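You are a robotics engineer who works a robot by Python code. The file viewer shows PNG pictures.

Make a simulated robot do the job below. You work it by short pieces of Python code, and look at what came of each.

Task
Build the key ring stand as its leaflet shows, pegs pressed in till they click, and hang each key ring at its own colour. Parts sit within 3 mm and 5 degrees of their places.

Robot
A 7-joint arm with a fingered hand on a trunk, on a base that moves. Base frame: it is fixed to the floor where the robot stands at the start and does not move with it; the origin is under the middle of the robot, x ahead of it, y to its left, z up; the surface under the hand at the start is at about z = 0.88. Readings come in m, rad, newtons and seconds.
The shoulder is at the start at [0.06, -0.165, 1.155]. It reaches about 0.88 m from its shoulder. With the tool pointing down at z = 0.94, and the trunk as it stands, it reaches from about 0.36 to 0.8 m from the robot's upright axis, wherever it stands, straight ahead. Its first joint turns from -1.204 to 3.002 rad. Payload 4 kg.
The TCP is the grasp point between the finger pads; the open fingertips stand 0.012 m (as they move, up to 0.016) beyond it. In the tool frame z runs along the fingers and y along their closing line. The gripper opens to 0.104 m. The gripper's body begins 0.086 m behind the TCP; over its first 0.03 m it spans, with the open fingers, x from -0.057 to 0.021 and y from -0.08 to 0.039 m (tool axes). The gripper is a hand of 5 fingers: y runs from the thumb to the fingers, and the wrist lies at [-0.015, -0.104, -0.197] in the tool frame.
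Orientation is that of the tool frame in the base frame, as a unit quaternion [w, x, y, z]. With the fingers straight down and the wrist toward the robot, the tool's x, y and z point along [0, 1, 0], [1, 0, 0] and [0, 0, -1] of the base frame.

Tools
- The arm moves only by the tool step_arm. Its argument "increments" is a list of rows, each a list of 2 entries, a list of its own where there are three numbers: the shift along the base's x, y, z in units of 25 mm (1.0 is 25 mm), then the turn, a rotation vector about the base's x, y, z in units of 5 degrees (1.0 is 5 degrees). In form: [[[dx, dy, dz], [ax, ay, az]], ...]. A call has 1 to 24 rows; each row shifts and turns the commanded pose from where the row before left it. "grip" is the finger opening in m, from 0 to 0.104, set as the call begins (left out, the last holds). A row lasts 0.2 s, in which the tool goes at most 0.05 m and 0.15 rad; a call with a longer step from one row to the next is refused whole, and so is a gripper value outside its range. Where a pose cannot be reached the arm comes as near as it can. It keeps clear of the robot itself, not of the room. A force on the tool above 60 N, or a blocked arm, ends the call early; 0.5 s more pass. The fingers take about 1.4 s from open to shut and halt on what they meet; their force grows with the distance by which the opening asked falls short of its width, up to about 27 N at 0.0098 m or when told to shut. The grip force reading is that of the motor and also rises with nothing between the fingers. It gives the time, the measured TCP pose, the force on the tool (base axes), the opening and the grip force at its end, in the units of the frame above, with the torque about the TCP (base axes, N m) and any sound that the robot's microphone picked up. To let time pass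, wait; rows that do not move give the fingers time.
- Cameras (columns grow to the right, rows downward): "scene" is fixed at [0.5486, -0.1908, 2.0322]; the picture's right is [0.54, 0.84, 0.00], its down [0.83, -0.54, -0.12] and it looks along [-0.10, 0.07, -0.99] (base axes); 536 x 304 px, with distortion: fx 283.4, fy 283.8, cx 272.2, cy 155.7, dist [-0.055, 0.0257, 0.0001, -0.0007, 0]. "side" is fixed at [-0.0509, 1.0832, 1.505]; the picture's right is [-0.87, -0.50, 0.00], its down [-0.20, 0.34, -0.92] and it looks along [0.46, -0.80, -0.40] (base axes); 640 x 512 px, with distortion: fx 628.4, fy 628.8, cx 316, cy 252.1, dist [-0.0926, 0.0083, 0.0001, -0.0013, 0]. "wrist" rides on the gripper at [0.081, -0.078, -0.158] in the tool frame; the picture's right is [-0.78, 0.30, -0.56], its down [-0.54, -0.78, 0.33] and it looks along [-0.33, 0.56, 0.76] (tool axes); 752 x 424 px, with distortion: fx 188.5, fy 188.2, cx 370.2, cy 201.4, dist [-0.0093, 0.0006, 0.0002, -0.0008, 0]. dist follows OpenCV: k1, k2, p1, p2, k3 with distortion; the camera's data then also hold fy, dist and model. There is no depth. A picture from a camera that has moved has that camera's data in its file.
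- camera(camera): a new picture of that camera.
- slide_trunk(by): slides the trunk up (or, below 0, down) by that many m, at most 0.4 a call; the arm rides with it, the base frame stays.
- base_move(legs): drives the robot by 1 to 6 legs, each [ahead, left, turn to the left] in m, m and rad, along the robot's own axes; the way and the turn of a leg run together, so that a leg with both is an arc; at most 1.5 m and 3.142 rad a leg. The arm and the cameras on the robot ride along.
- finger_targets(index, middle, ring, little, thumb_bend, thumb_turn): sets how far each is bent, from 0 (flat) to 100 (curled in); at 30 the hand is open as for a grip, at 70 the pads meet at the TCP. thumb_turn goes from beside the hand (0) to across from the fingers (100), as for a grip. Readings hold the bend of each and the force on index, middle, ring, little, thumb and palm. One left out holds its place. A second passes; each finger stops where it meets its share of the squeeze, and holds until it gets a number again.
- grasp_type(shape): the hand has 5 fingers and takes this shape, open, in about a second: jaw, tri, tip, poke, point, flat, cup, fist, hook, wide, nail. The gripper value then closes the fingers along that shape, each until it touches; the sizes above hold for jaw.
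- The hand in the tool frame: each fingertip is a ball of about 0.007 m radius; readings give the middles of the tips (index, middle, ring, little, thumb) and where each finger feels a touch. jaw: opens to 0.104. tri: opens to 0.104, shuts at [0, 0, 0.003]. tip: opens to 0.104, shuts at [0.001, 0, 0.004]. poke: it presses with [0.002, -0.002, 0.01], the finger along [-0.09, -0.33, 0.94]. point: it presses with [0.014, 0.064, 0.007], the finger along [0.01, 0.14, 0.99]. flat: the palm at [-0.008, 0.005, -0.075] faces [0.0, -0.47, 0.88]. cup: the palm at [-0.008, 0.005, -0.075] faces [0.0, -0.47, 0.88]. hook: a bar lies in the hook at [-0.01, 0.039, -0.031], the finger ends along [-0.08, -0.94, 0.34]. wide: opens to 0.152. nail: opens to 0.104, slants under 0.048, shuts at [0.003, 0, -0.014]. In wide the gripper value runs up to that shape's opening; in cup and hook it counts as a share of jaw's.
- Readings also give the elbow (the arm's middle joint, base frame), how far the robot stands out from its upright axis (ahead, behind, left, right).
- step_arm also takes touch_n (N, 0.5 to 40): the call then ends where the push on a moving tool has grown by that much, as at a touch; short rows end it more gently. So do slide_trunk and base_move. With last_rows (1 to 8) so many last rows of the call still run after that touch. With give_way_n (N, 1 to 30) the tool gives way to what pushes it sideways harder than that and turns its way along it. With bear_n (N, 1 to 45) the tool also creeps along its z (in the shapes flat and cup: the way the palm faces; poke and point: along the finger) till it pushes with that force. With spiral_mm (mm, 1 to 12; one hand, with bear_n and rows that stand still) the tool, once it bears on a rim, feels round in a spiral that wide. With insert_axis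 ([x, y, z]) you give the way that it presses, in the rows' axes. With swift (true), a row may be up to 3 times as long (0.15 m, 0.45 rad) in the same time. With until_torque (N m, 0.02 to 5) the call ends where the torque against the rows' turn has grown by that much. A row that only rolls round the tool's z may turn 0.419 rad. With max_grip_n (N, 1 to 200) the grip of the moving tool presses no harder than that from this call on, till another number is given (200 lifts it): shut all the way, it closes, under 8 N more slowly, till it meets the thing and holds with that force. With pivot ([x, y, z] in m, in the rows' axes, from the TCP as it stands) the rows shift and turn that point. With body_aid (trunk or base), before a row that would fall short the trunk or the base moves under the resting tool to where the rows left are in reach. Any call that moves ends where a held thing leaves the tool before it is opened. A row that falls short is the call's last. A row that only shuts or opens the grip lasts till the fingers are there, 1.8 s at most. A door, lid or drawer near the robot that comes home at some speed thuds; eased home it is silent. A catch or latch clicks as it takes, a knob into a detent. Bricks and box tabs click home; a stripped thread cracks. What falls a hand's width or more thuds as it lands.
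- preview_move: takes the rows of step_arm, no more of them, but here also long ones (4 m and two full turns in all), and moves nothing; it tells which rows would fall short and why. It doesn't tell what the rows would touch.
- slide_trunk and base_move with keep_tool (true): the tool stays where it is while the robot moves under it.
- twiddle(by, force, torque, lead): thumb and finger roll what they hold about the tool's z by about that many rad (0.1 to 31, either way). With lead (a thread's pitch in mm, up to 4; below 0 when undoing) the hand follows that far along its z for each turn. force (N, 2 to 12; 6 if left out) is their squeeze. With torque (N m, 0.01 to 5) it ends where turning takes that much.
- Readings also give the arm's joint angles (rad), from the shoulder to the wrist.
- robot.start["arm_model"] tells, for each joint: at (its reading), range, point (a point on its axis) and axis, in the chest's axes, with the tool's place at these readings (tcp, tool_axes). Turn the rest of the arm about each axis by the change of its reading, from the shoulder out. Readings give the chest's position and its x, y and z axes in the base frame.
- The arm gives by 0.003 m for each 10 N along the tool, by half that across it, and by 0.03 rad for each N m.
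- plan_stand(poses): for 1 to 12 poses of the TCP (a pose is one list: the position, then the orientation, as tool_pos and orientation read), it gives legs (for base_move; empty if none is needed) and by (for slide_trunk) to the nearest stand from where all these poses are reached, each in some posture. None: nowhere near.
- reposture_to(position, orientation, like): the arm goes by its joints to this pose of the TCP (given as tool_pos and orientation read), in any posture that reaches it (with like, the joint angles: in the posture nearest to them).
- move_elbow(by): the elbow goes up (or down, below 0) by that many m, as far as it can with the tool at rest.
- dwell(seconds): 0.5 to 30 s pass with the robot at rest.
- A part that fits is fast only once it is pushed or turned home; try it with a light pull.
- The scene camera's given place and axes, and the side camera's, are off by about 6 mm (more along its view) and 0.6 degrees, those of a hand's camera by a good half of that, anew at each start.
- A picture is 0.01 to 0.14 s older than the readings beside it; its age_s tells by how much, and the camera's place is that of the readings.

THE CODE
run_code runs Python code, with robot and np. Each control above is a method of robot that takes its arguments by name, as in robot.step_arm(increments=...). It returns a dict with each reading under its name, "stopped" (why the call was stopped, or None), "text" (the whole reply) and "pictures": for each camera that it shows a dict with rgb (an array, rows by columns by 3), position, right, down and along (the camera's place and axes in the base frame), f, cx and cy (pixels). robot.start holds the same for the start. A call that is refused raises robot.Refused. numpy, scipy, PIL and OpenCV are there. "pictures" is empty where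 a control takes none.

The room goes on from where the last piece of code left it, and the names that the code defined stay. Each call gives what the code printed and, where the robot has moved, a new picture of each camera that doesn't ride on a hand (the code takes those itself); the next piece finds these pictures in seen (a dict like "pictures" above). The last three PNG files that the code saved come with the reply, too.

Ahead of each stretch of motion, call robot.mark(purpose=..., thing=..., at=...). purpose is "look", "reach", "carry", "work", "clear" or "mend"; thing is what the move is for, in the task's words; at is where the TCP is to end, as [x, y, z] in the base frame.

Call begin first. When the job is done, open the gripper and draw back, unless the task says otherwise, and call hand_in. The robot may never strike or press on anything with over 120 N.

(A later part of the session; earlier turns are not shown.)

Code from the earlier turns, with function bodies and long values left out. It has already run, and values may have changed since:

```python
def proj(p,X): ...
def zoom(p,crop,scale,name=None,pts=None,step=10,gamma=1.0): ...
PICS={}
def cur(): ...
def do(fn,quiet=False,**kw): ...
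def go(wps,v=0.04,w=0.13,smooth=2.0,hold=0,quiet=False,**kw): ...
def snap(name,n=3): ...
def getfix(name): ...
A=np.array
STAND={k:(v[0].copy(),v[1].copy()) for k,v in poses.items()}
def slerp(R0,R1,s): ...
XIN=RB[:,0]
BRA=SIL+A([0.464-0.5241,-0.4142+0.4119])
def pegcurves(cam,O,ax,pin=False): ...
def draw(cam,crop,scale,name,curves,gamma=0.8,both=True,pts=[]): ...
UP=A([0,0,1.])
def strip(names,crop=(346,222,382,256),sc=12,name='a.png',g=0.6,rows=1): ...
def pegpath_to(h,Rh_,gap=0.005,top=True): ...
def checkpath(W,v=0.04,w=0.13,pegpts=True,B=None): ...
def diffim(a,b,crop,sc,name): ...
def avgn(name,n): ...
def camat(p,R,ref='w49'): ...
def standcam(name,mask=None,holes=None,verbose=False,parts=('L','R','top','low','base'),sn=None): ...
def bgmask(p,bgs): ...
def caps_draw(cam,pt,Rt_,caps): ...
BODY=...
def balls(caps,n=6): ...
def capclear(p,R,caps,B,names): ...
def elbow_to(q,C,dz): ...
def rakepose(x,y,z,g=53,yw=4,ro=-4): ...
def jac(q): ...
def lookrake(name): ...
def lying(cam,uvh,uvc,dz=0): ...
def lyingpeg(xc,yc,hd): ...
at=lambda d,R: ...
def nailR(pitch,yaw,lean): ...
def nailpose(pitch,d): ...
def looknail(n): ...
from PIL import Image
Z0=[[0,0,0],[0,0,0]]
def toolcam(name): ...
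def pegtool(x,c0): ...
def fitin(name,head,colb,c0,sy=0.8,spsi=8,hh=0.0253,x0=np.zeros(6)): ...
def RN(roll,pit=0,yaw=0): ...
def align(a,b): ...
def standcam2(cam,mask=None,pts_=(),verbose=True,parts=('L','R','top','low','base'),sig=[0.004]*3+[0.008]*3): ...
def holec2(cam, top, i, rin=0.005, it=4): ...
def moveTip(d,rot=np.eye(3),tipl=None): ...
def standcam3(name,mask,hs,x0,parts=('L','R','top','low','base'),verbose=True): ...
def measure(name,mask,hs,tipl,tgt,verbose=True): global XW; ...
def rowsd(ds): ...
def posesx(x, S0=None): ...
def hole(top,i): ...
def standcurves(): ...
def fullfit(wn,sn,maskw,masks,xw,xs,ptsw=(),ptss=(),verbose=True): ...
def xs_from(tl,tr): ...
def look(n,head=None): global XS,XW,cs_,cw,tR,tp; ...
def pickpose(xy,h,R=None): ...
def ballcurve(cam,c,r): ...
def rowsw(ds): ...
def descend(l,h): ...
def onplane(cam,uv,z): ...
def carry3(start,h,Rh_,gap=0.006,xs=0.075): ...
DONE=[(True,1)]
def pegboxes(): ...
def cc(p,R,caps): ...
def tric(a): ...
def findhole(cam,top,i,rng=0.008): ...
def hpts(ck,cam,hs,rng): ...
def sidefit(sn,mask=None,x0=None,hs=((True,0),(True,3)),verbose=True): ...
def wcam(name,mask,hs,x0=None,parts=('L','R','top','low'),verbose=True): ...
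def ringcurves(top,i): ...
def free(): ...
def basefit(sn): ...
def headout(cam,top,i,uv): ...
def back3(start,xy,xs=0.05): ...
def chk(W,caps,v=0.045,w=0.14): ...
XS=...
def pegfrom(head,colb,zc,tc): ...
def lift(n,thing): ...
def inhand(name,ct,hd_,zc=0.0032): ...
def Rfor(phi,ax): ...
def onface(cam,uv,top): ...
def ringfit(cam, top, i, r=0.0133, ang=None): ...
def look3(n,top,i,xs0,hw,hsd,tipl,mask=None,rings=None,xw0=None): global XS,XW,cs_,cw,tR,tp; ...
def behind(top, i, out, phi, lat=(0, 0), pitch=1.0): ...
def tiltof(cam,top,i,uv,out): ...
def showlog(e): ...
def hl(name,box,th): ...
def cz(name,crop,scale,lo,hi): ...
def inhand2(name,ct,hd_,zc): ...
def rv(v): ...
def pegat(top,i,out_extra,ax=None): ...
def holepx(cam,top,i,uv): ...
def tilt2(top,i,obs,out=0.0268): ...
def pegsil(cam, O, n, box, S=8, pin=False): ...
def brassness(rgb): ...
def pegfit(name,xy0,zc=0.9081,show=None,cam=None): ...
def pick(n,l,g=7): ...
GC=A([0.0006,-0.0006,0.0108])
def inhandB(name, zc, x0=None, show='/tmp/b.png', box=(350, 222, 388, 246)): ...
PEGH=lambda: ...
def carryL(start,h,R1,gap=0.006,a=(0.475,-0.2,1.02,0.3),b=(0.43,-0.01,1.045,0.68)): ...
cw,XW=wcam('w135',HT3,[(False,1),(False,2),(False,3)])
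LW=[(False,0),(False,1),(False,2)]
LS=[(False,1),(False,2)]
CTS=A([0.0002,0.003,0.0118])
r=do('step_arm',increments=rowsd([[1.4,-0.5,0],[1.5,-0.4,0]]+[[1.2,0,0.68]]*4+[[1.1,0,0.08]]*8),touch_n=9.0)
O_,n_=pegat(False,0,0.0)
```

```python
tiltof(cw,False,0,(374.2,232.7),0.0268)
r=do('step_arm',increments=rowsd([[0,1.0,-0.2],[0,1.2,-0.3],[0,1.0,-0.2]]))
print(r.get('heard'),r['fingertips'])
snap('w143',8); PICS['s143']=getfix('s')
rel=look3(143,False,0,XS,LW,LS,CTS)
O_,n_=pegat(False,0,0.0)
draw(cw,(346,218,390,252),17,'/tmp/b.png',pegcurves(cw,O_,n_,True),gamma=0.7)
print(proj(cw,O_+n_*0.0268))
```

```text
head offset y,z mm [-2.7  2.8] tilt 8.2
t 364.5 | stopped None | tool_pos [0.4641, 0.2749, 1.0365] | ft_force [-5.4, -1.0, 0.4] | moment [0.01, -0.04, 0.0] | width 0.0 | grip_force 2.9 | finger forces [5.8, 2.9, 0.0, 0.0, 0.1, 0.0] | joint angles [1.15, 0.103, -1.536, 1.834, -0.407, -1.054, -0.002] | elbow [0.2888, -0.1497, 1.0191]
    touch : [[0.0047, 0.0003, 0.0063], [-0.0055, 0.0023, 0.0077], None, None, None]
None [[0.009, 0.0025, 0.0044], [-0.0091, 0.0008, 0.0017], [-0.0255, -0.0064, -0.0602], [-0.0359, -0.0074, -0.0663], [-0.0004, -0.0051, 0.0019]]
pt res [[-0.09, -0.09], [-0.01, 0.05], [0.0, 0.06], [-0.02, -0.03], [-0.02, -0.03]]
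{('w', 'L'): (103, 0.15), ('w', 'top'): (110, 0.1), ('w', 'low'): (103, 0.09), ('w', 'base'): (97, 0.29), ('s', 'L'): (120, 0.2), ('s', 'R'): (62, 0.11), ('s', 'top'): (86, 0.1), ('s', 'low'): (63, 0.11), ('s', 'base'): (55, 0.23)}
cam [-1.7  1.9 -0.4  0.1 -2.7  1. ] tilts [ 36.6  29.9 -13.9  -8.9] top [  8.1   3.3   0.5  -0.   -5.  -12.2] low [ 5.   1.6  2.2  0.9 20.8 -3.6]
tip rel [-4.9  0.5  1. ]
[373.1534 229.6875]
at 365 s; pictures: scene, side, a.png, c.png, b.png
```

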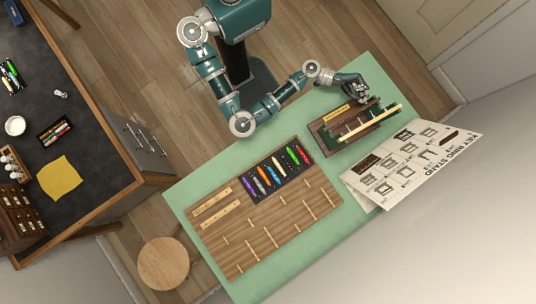

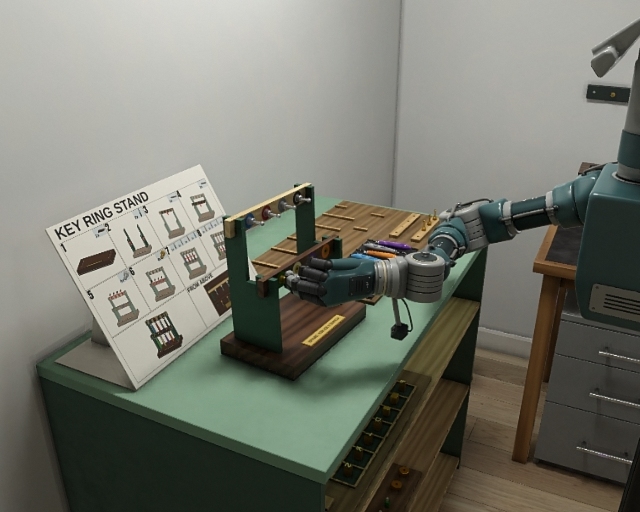

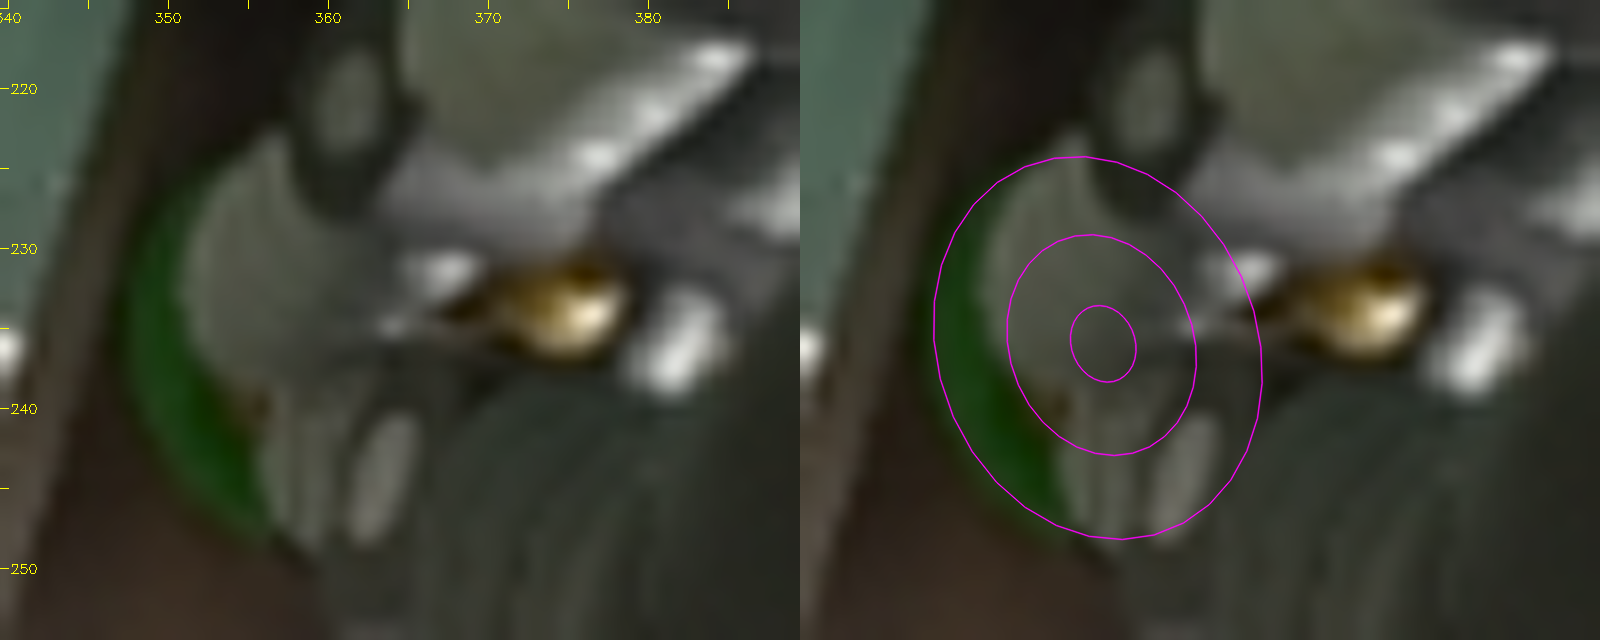

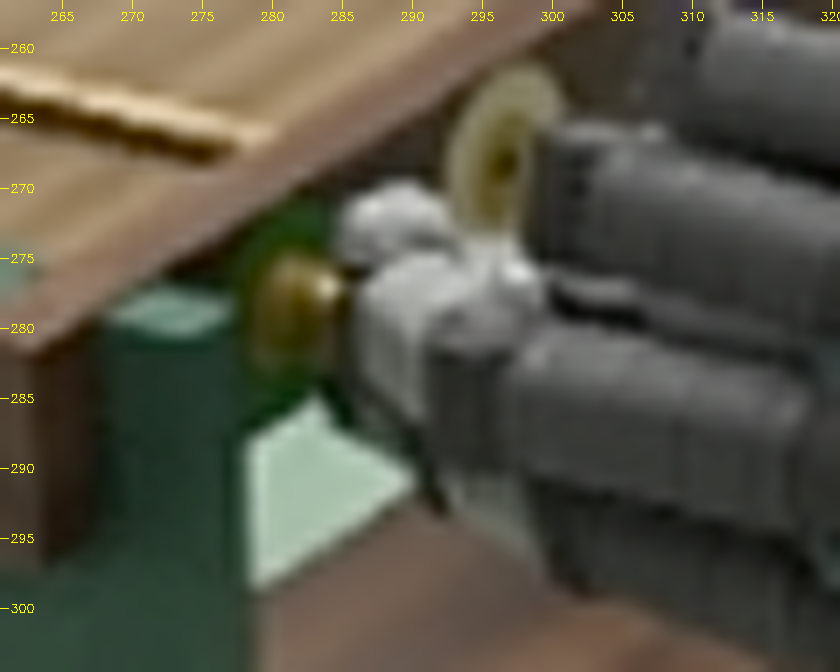

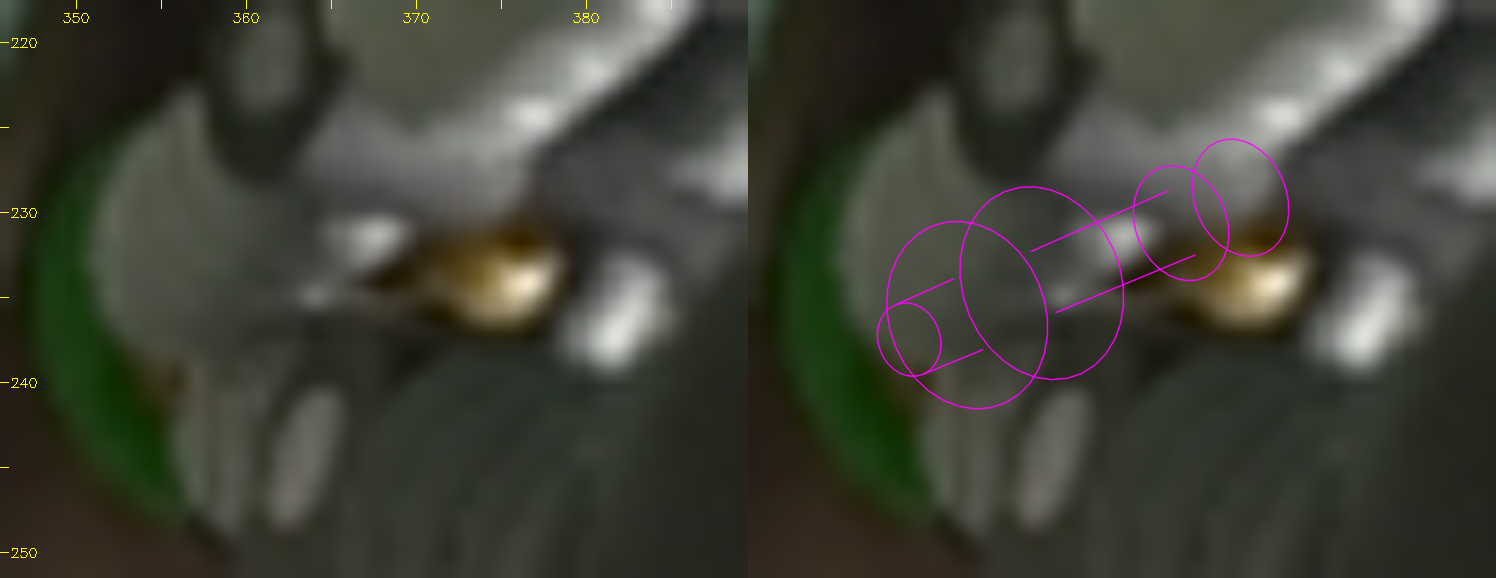

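```python
tiltof(cw,False,0,(374.3,232.6),0.0268)
r=do('step_arm',increments=rowsd([[0.2,0.9,-0.5],[0.2,0.9,-0.5],[0,0.6,-0.4]]))
print(r.get('heard'),r['fingertips'])
snap('w144',8); PICS['s144']=getfix('s')
rel=look3(144,False,0,XS,LW,LS,CTS)
O_,n_=pegat(False,0,0.0)
draw(cw,(346,218,390,252),17,'/tmp/b.png',pegcurves(cw,O_,n_,True),gamma=0.7)
print(proj(cw,O_+n_*0.0268))
```

```text
head offset y,z mm [-2.3  2. ] tilt 6.4
t 365.4 | stopped None | tool_pos [0.4623, 0.2773, 1.0365] | ft_force [-5.6, -2.1, 2.9] | moment [0.0, -0.08, -0.04] | width 0.0 | grip_force 2.6 | finger forces [1.1, 5.4, 0.0, 0.1, 4.8, 0.0] | joint angles [1.147, 0.098, -1.536, 1.826, -0.414, -1.054, 0.0] | elbow [0.285, -0.1468, 1.0205]
    touch : [[0.0042, 0.0065, -0.0113], [-0.0046, 0.0023, 0.0072], None, None, [0.001, -0.0016, 0.005]]
None [[0.009, 0.0025, 0.0044], [-0.0091, 0.0008, 0.0017], [-0.0255, -0.0064, -0.0602], [-0.0359, -0.0074, -0.0663], [0.0007, -0.0046, 0.0033]]
pt res [[-0.06, -0.08], [-0.03, 0.06], [-0.03, 0.09], [0.02, -0.01], [-0.0, -0.07]]
{('w', 'L'): (102, 0.15), ('w', 'top'): (111, 0.11), ('w', 'low'): (101, 0.1), ('w', 'base'): (96, 0.24), ('s', 'L'): (116, 0.19), ('s', 'R'): (62, 0.14), ('s', 'top'): (87, 0.11), ('s', 'low'): (61, 0.16), ('s', 'base'): (56, 0.23)}
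cam [-2.1  3.  -1.2 -1.7 -3.4  4. ] tilts [ 36.6  31.9 -22.8 -17.2] top [  8.1   5.3   0.5  -0.1 -11.9  -5.8] low [ 5.1  2.8  2.3  1.8 18.3 -4.5]
tip rel [-5.   1.1  0.2]
[373.5546 230.6168]
at 365 s; pictures: scene, side, a.png, c.png, b.png
```

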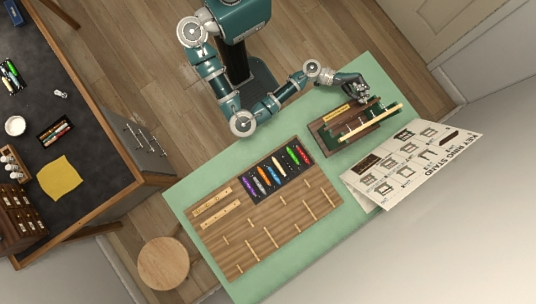

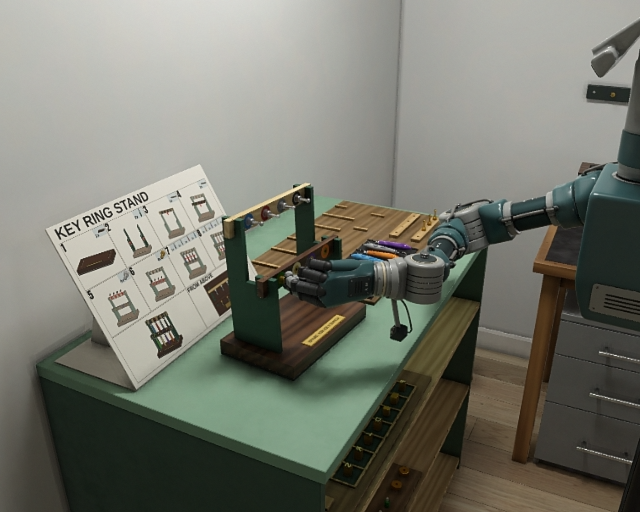

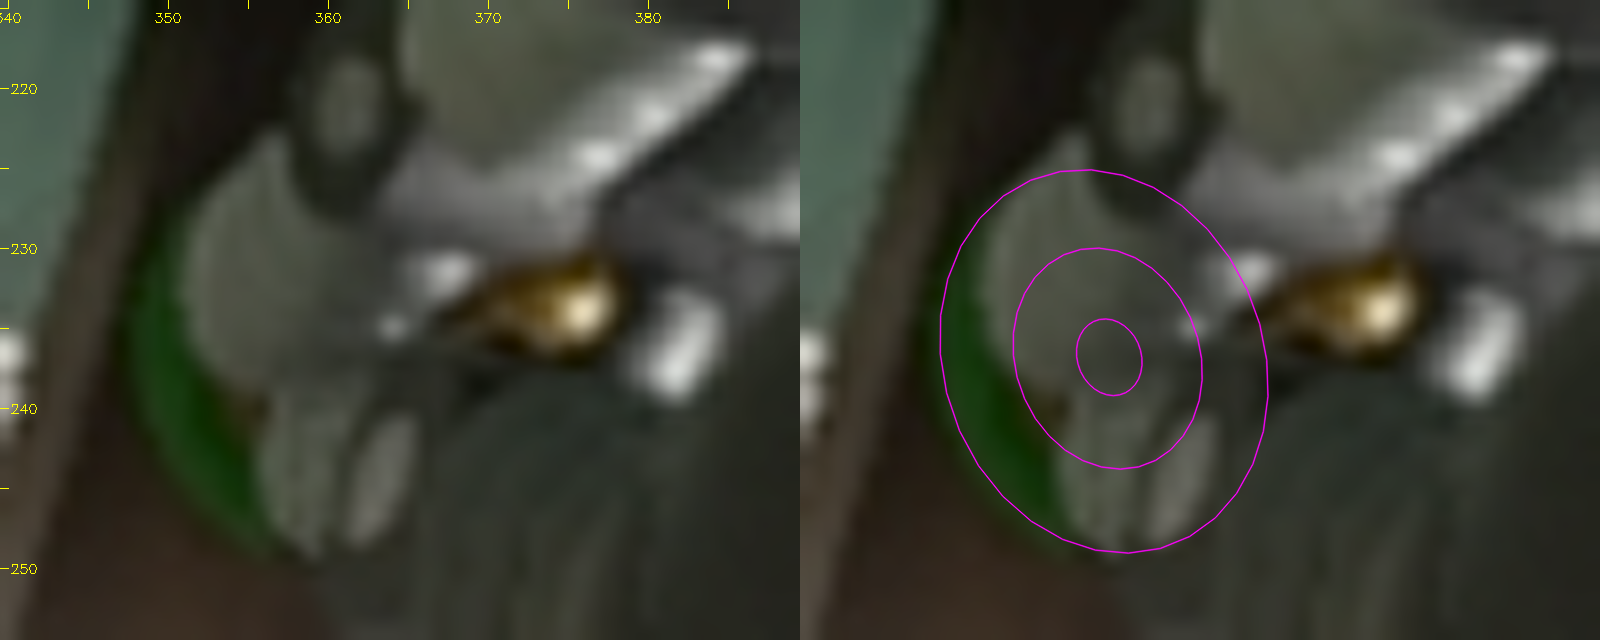

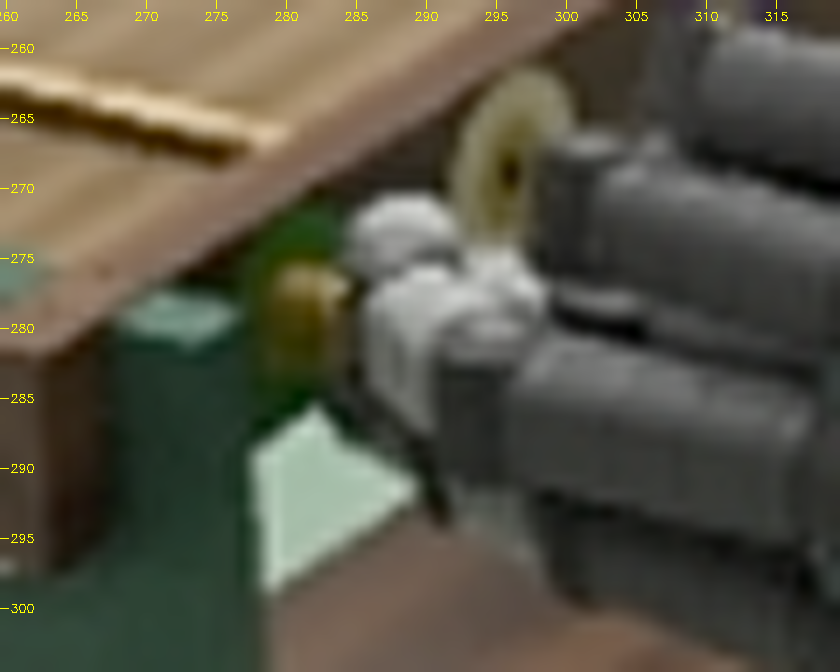

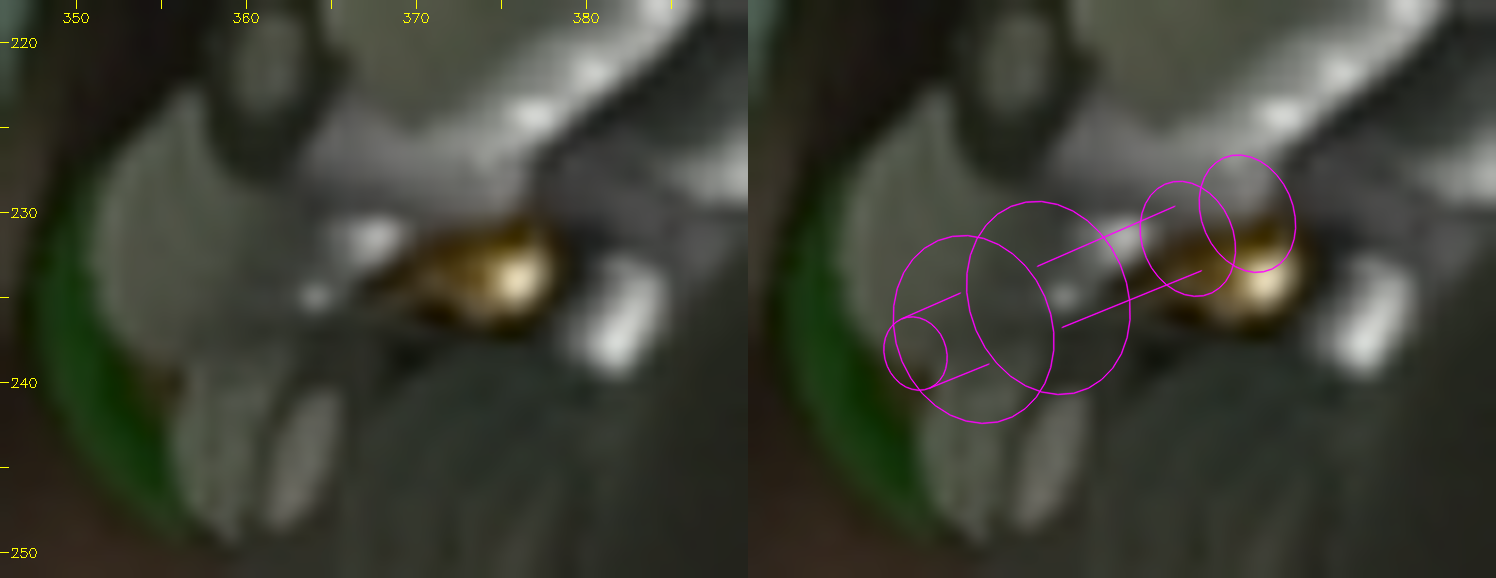

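```python
DONE.append((False,0))
r=do('step_arm',increments=rowsd([[-1.5,-0.8,0.5],[-2.5,-1.0,0],[-2.5,-1.0,-0.8],[-2.5,-0.6,-0.9],[-2.2,-0.3,-0.3],[-2,0,0],[-1.5,0,0]]))
print(r['fingertips'],r.get('heard'))
snap('w145',6); PICS['s145']=getfix('s')
rel=look3(145,False,0,xs_from(0,0),LW,LS,CTS); print(proj(cw,hole(False,0)+STAND['low'][1][:,2]*0.0268))
O_,n_=pegat(False,0,0.0); draw(cw,(346,218,390,252),17,'/tmp/d.png',pegcurves(cw,O_,n_,True),gamma=0.7)
robot.mark(purpose='clear',thing='brass peg',at=[float(x) for x in np.round(cur()[0],4)])
r=do('step_arm',increments=[Z0],grip=0.015,max_grip_n=12)
snap('w146',10); PICS['s146']=getfix('s')
rel=look3(146,False,0,xs_from(0,0),LW,LS,CTS)
O_,n_=pegat(False,0,0.0); print(proj(cw,O_+n_*0.0268))
draw(cw,(346,218,390,252),17,'/tmp/b.png',pegcurves(cw,O_,n_,True),gamma=0.7)
Image.open('/tmp/d.png').save('/tmp/a.png')
```

```text
t 367.0 | stopped None | tool_pos [0.4517, 0.2738, 1.0317] | ft_force [0.6, 0.2, -0.5] | moment [-0.01, 0.0, 0.01] | width 0.0 | grip_force 3.8 | finger forces [0.0, 1.0, 0.0, 0.0, 0.0, 0.0] | joint angles [1.143, 0.103, -1.555, 1.866, -0.422, -1.094, 0.002] | elbow [0.2856, -0.1502, 1.019]
    touch : [None, [-0.0039, 0.0051, -0.0005], None, None, None]
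[[0.0087, 0.0035, 0.0039], [-0.0089, 0.0027, 0.0026], [-0.0255, -0.0064, -0.0602], [-0.0359, -0.0074, -0.0663], [-0.0003, -0.004, 0.0029]] None
pt res [[-0.05, -0.09], [-0.07, 0.05], [-0.03, -0.02], [-0.0, -0.04], [0.02, 0.01]]
{('w', 'L'): (115, 0.14), ('w', 'top'): (104, 0.11), ('w', 'low'): (108, 0.08), ('w', 'base'): (95, 0.2), ('s', 'L'): (132, 0.2), ('s', 'R'): (61, 0.19), ('s', 'top'): (86, 0.08), ('s', 'low'): (64, 0.2), ('s', 'base'): (53, 0.25)}
cam [-1.3  2.5  0.   0.8 -1.8  2. ] tilts [ -1.   -0.2 -14.8 -10. ] top [ -0.1   3.3  -0.3  -0.6 -26.5  -0.7] low [-0.6  1.3 -0.4 -3.1 -4.4  6.3]
tip rel [-8.8 -0.6 -0.3]
[371.5241 230.2576]
t 368.1 | stopped None | tool_pos [0.4503, 0.273, 1.0329] | ft_force [-0.3, 0.4, 0.7] | moment [-0.01, -0.01, 0.0] | width 0.0129 | grip_force 0.0 | finger forces [0.0, 0.0, 0.0, 0.0, 0.0, 0.0] | joint angles [1.143, 0.101, -1.555, 1.866, -0.422, -1.094, 0.0] | elbow [0.2877, -0.1488, 1.0197]
    mean force : [0.22, -0.31, 0.12]
pt res [[-0.04, -0.01], [-0.04, 0.07], [-0.04, -0.06], [0.01, 0.0], [0.13, -0.03]]
{('w', 'L'): (119, 0.14), ('w', 'top'): (95, 0.1), ('w', 'low'): (118, 0.09), ('w', 'base'): (95, 0.13), ('s', 'L'): (142, 0.19), ('s', 'R'): (66, 0.15), ('s', 'top'): (84, 0.13), ('s', 'low'): (62, 0.21), ('s', 'base'): (52, 0.24)}
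cam [-1.9  2.6 -0.4  0.3 -0.9  3. ] tilts [-0.5  1.1  0.   1.1] top [ 0.2  0.7 -0.5  0.5 -7.5 -3.2] low [ -0.1  -0.1  -0.5  -0.9 -14.3   3.3]
tip rel [-10.6   1.4  -0.7]
[370.2086 232.5007]
at 368 s; pictures: scene, side, c.png, b.png, a.png
```

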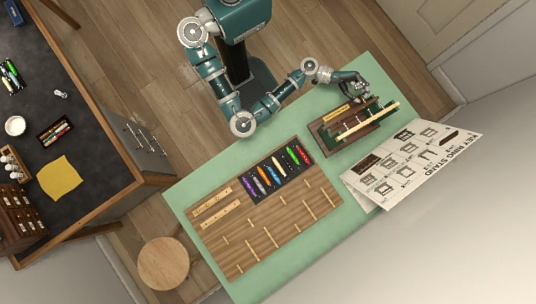

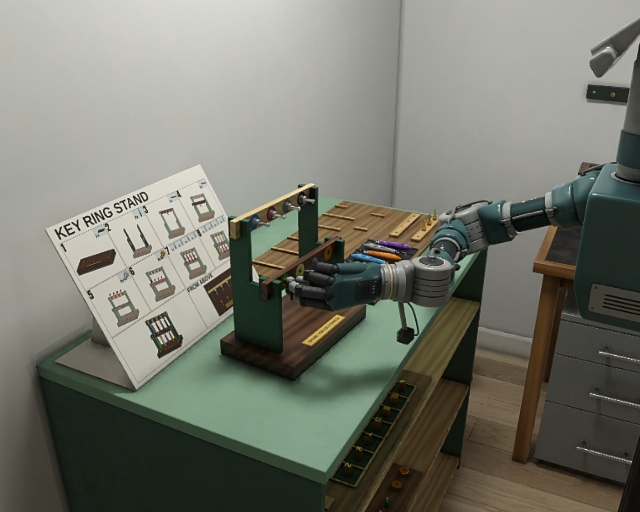

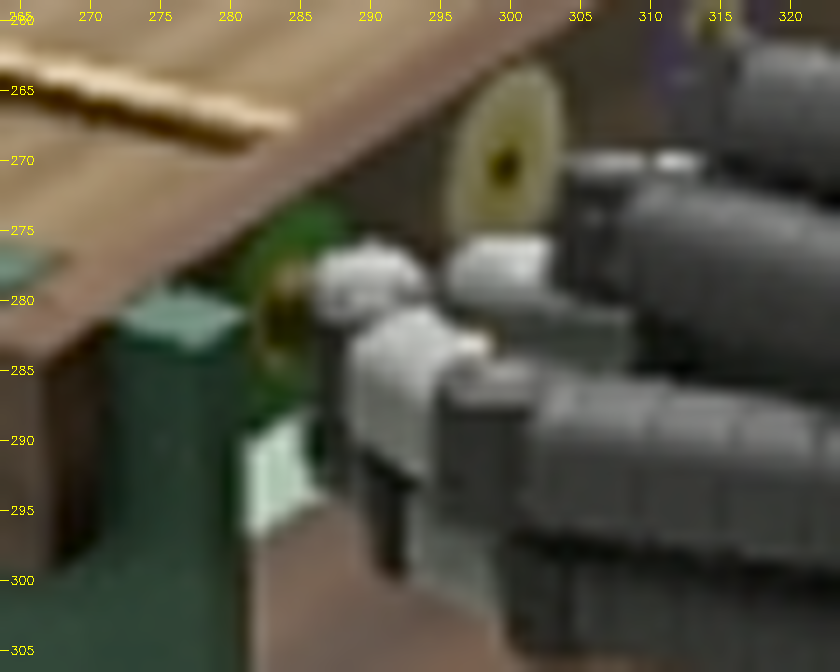

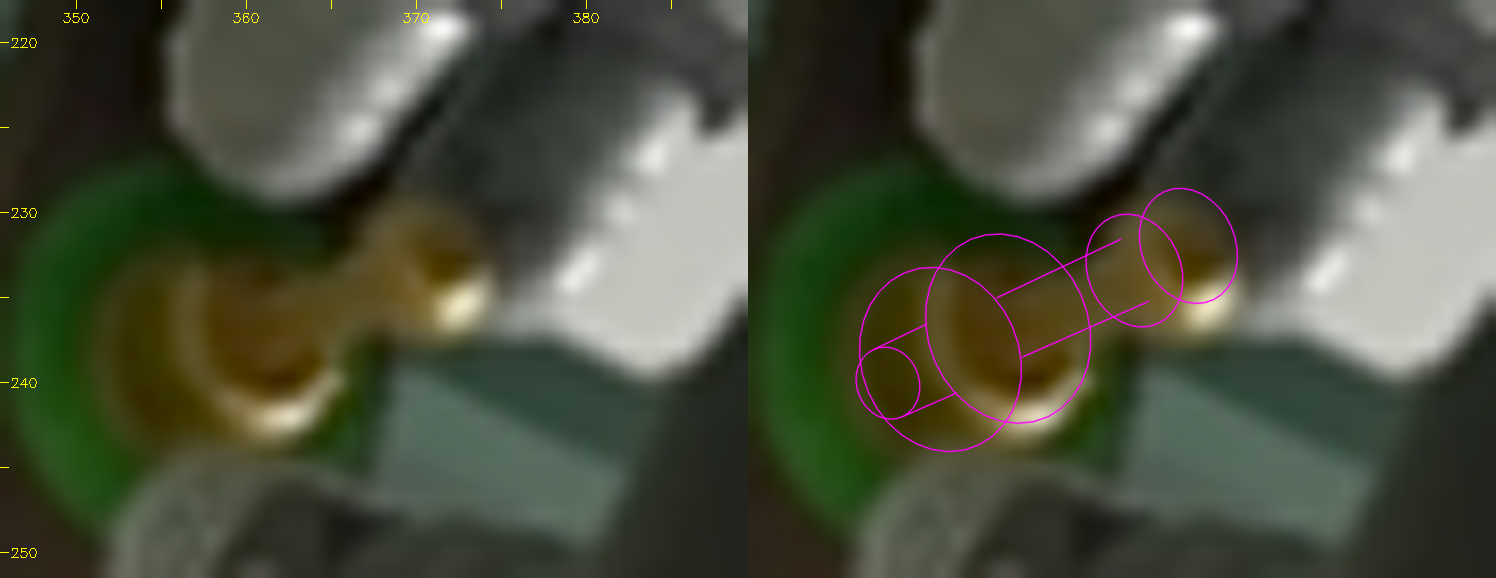

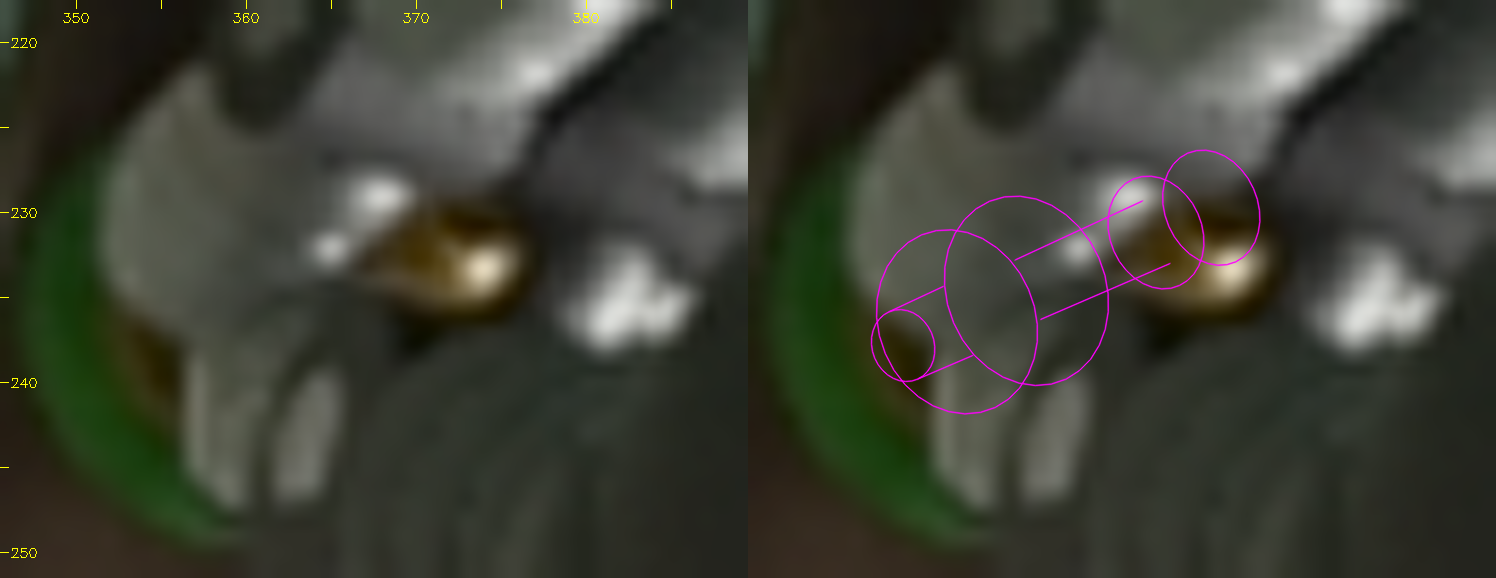

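```python
tiltof(cw,False,0,(370.3,233.6),0.0268)
def backL(start,xy):
    p0,R0=start; pp,Rq_=pickpose(xy,0.018)
    W=[(p0-XIN*0.045+A([0,-0.001,0]),R0,0.45)]
    if p0[1]>0.17: W.append((A([0.392,0.5*(0.09+p0[1]-0.03),p0[2]+0.004]),slerp(R0,Rq_,0.05)))
    else: W.append((A([0.392,0.07,p0[2]+0.004]),slerp(R0,Rq_,0.1)))
    return W+[(A([0.43,-0.02,1.045]),slerp(R0,Rq_,0.34)),(A([0.475,-0.21,1.02]),slerp(R0,Rq_,0.7)),(pp+A([-0.001,0.010,0.045]),slerp(R0,Rq_,0.97)),(pp,Rq_,0.45)]
Wb=backL(cur(),A(BRA[1])+A([-0.001,0.002]))
oo,cl=chk(Wb,BODY+tric(0.015))
```

```text
head offset y,z mm [-1.   0.4] tilt 2.4
24 err 0.0001 margin 0.07 [0.042 0.107 0.094] [ 0.65  1.31 -0.61  1.81  0.85 -1.2   0.9 ] elbow [ 0.049 -0.458  1.093]
[0.4, 3.7, 18.2, 32.3, 59.4, 54.2, 36.1, 23.9, 40.2, 60.2, 80.9, 108.2, 133.8, 129.4, 125.3, 120.5, 113.1, 103.6, 94.0, 84.4, 71.0, 53.1, 39.0, 34.0]
at 368 s; pictures: none, as the robot has not moved
```

```python
Wb[-1]=(Wb[-1][0]+UP*0.008,Wb[-1][1],0.45)
robot.mark(purpose='reach',thing='brass peg',at=[float(x) for x in np.round(Wb[-1][0],4)])
r=go(Wb,v=0.045,w=0.14)
p=snap('w147',6)
P,l=pegfit('w147',A(BRA[1])+A([0.0003,0.002]),show='/tmp/a.png')
```

```text
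t 373.5 | stopped None | tool_pos [0.4652, -0.389, 0.9346] | ft_force [-0.4, -0.8, 0.5] | moment [-0.03, -0.02, 0.0] | width 0.0132 | grip_force 0.1 | finger forces [0.0, 0.0, 0.0, 0.1, 0.0, 0.1] | joint angles [0.621, 1.286, -0.55, 1.829, 0.838, -1.248, 0.88] | elbow [0.0499, -0.4573, 1.085]
   err mm [0.7 0.5 0.4] deg [-0.07  0.3   0.23]
w147 peg [ 0.464  -0.3918  0.9081] in tool mm [-0.42  0.07 29.16] score 74.0 px [353.17 240.38]
at 374 s; pictures: scene, side, a.png
```

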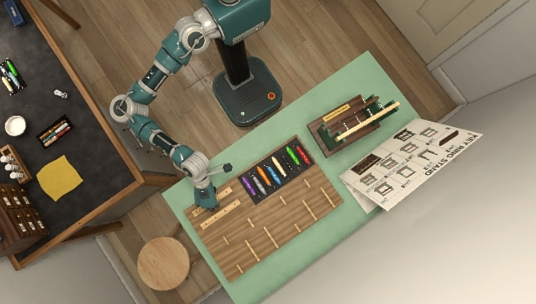

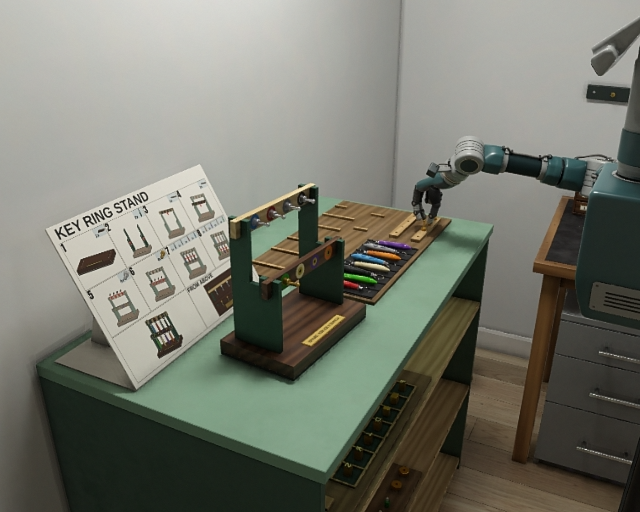

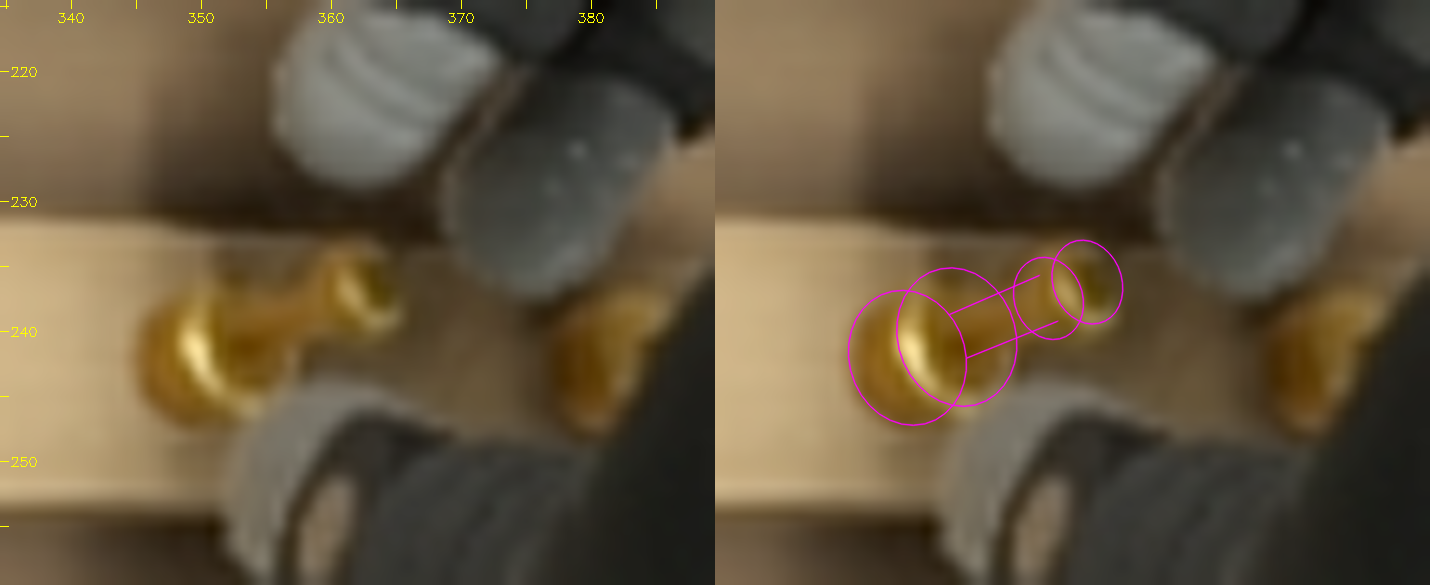

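```python
def pick(n,l,g=7,op=None):
    h=(l[2]+0.008-GC[2])*1000
    kw={} if op is None else dict(grip=op)
    r=do('step_arm',increments=descend(l,h)+rowsw([[0,0,-0.8]]*2),touch_n=1.5,**kw)
    if not r['stopped']: print('NO TOUCH'); return None
    p=snap('w%d'%n,4); P_,l_=pegfit('w%d'%n,P[:2])
    if np.hypot(*(l_[:2]-GC[:2]))>0.003 or l_[2]>0.0045: print('OFF'); return None
    d=cur()[1]@A([l_[0]-GC[0],l_[1]-GC[1],0])*1000*0.6; d[2]=0
    r=do('step_arm',increments=rowsw([d+[0,0,-1.2],[0,0,-0.8],[0,0,0],[0,0,0]]),grip=0.0,max_grip_n=g)
    return r
robot.mark(purpose='reach',thing='brass peg',at=[float(P[0]),float(P[1]),0.909])
l=l+A([0.0002,-0.0003,0])
r=pick(148,l,op=0.02)
if r is not None:
    print(r['fingertips']); snap('w149',4)
    if r['grip_force']>5 and 0.003<r['width']<0.006: r=lift(150,'brass peg')
    else:
        a=zoom(PICS['w148'],(345,215,395,260),16,gamma=0.8,step=5); b=zoom(PICS['w149'],(345,215,395,260),16,gamma=0.8,step=5); Image.fromarray(np.hstack([a,b])).save('/tmp/a.png')
```

```text
t 376.4 | stopped stopped in row 12: the force on the tool changed by as much as was asked; the commanded pose now lies on the row's line, as far along as the tool got | tool_pos [0.4666, -0.3911, 0.9088] | ft_force [-0.1, 0.1, -0.2] | moment [-0.03, -0.01, -0.03] | width 0.0188 | grip_force 0.0 | finger forces [0.0, 0.8, 0.0, 0.1, 0.0, 0.1] | joint angles [0.578, 1.271, -0.565, 1.808, 0.799, -1.196, 0.899] | elbow [0.0532, -0.4581, 1.0767]
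    touch : [None, [-0.0119, 0.0152, 0.0124], None, None, None]
    stopped in row 12 : the force on the tool changed by as much as was asked; the commanded pose now lies on the row's line, as far along as the tool got
w148 peg [ 0.4644 -0.3914  0.9081] in tool mm [-0.58 -1.79  3.02] score 95.9 px [365.34 237.69]
t 377.6 | stopped None | tool_pos [0.4651, -0.3916, 0.9081] | ft_force [0.5, 0.9, 3.6] | moment [0.03, 0.02, 0.0] | width 0.0017 | grip_force 6.8 | finger forces [5.9, 2.4, 0.0, 0.1, 9.1, 0.1] | joint angles [0.572, 1.278, -0.564, 1.812, 0.801, -1.189, 0.901] | elbow [0.0514, -0.4562, 1.0802]
    mean force : [0.79, 0.16, 4.4]
    touch : [[0.0065, 0.01, 0.0097], [-0.0042, 0.0051, 0.0035], None, None, [0.0013, -0.008, 0.0083]]
[[0.0091, 0.01, 0.0042], [-0.0091, 0.008, 0.0023], [-0.025, -0.0066, -0.0586], [-0.0358, -0.0077, -0.0642], [0.0002, -0.0095, 0.0038]]
at 378 s; pictures: scene, side, a.png
```

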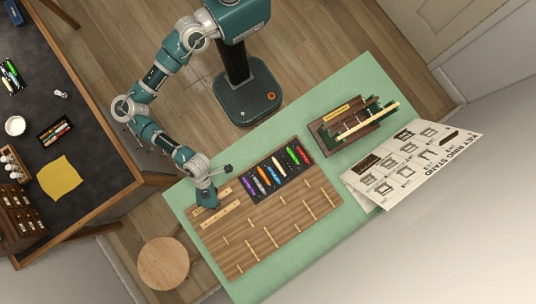

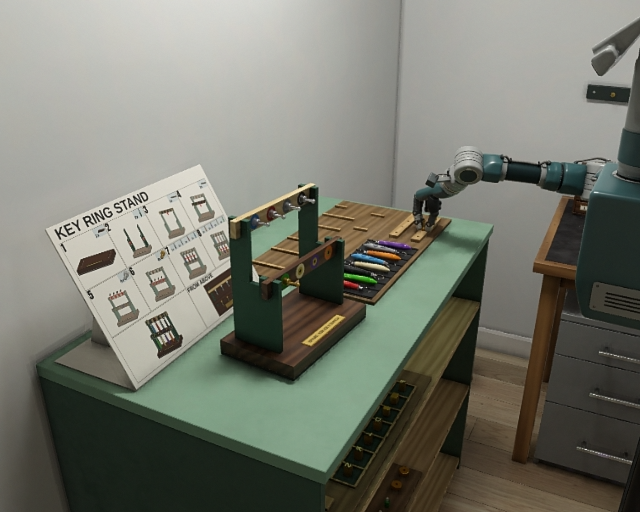

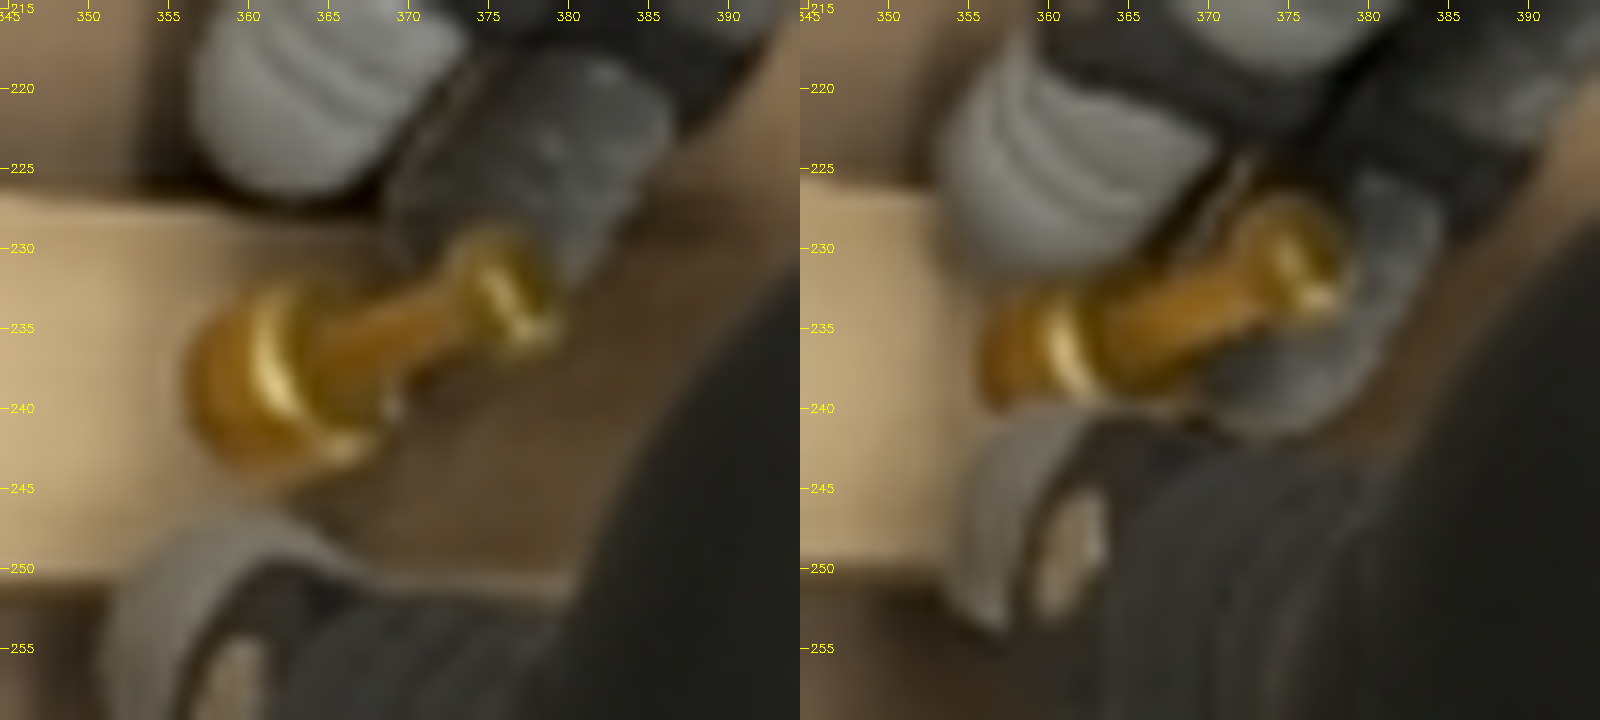

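```python
r=lift(150,'brass peg')
```

```text
t 379.0 | stopped None | tool_pos [0.4657, -0.3929, 0.9217] | ft_force [0.2, 0.2, -0.2] | moment [0.02, 0.0, 0.0] | width 0.001 | grip_force 4.9 | finger forces [3.8, 2.7, 0.0, 0.0, 5.7, 0.0] | joint angles [0.597, 1.278, -0.553, 1.815, 0.819, -1.218, 0.885] | elbow [0.0514, -0.4565, 1.0815]
    touch : [[0.0063, 0.0049, 0.004], [-0.0038, 0.0058, 0.0038], None, None, [-0.0012, -0.004, 0.0046]]
[[0.0094, 0.0077, 0.0036], [-0.0081, 0.0086, 0.0028], [-0.0255, -0.0044, -0.0644], [-0.0376, -0.0052, -0.0701], [-0.0017, -0.0087, 0.0031]]
at 379 s; pictures: scene, side, a.png
```

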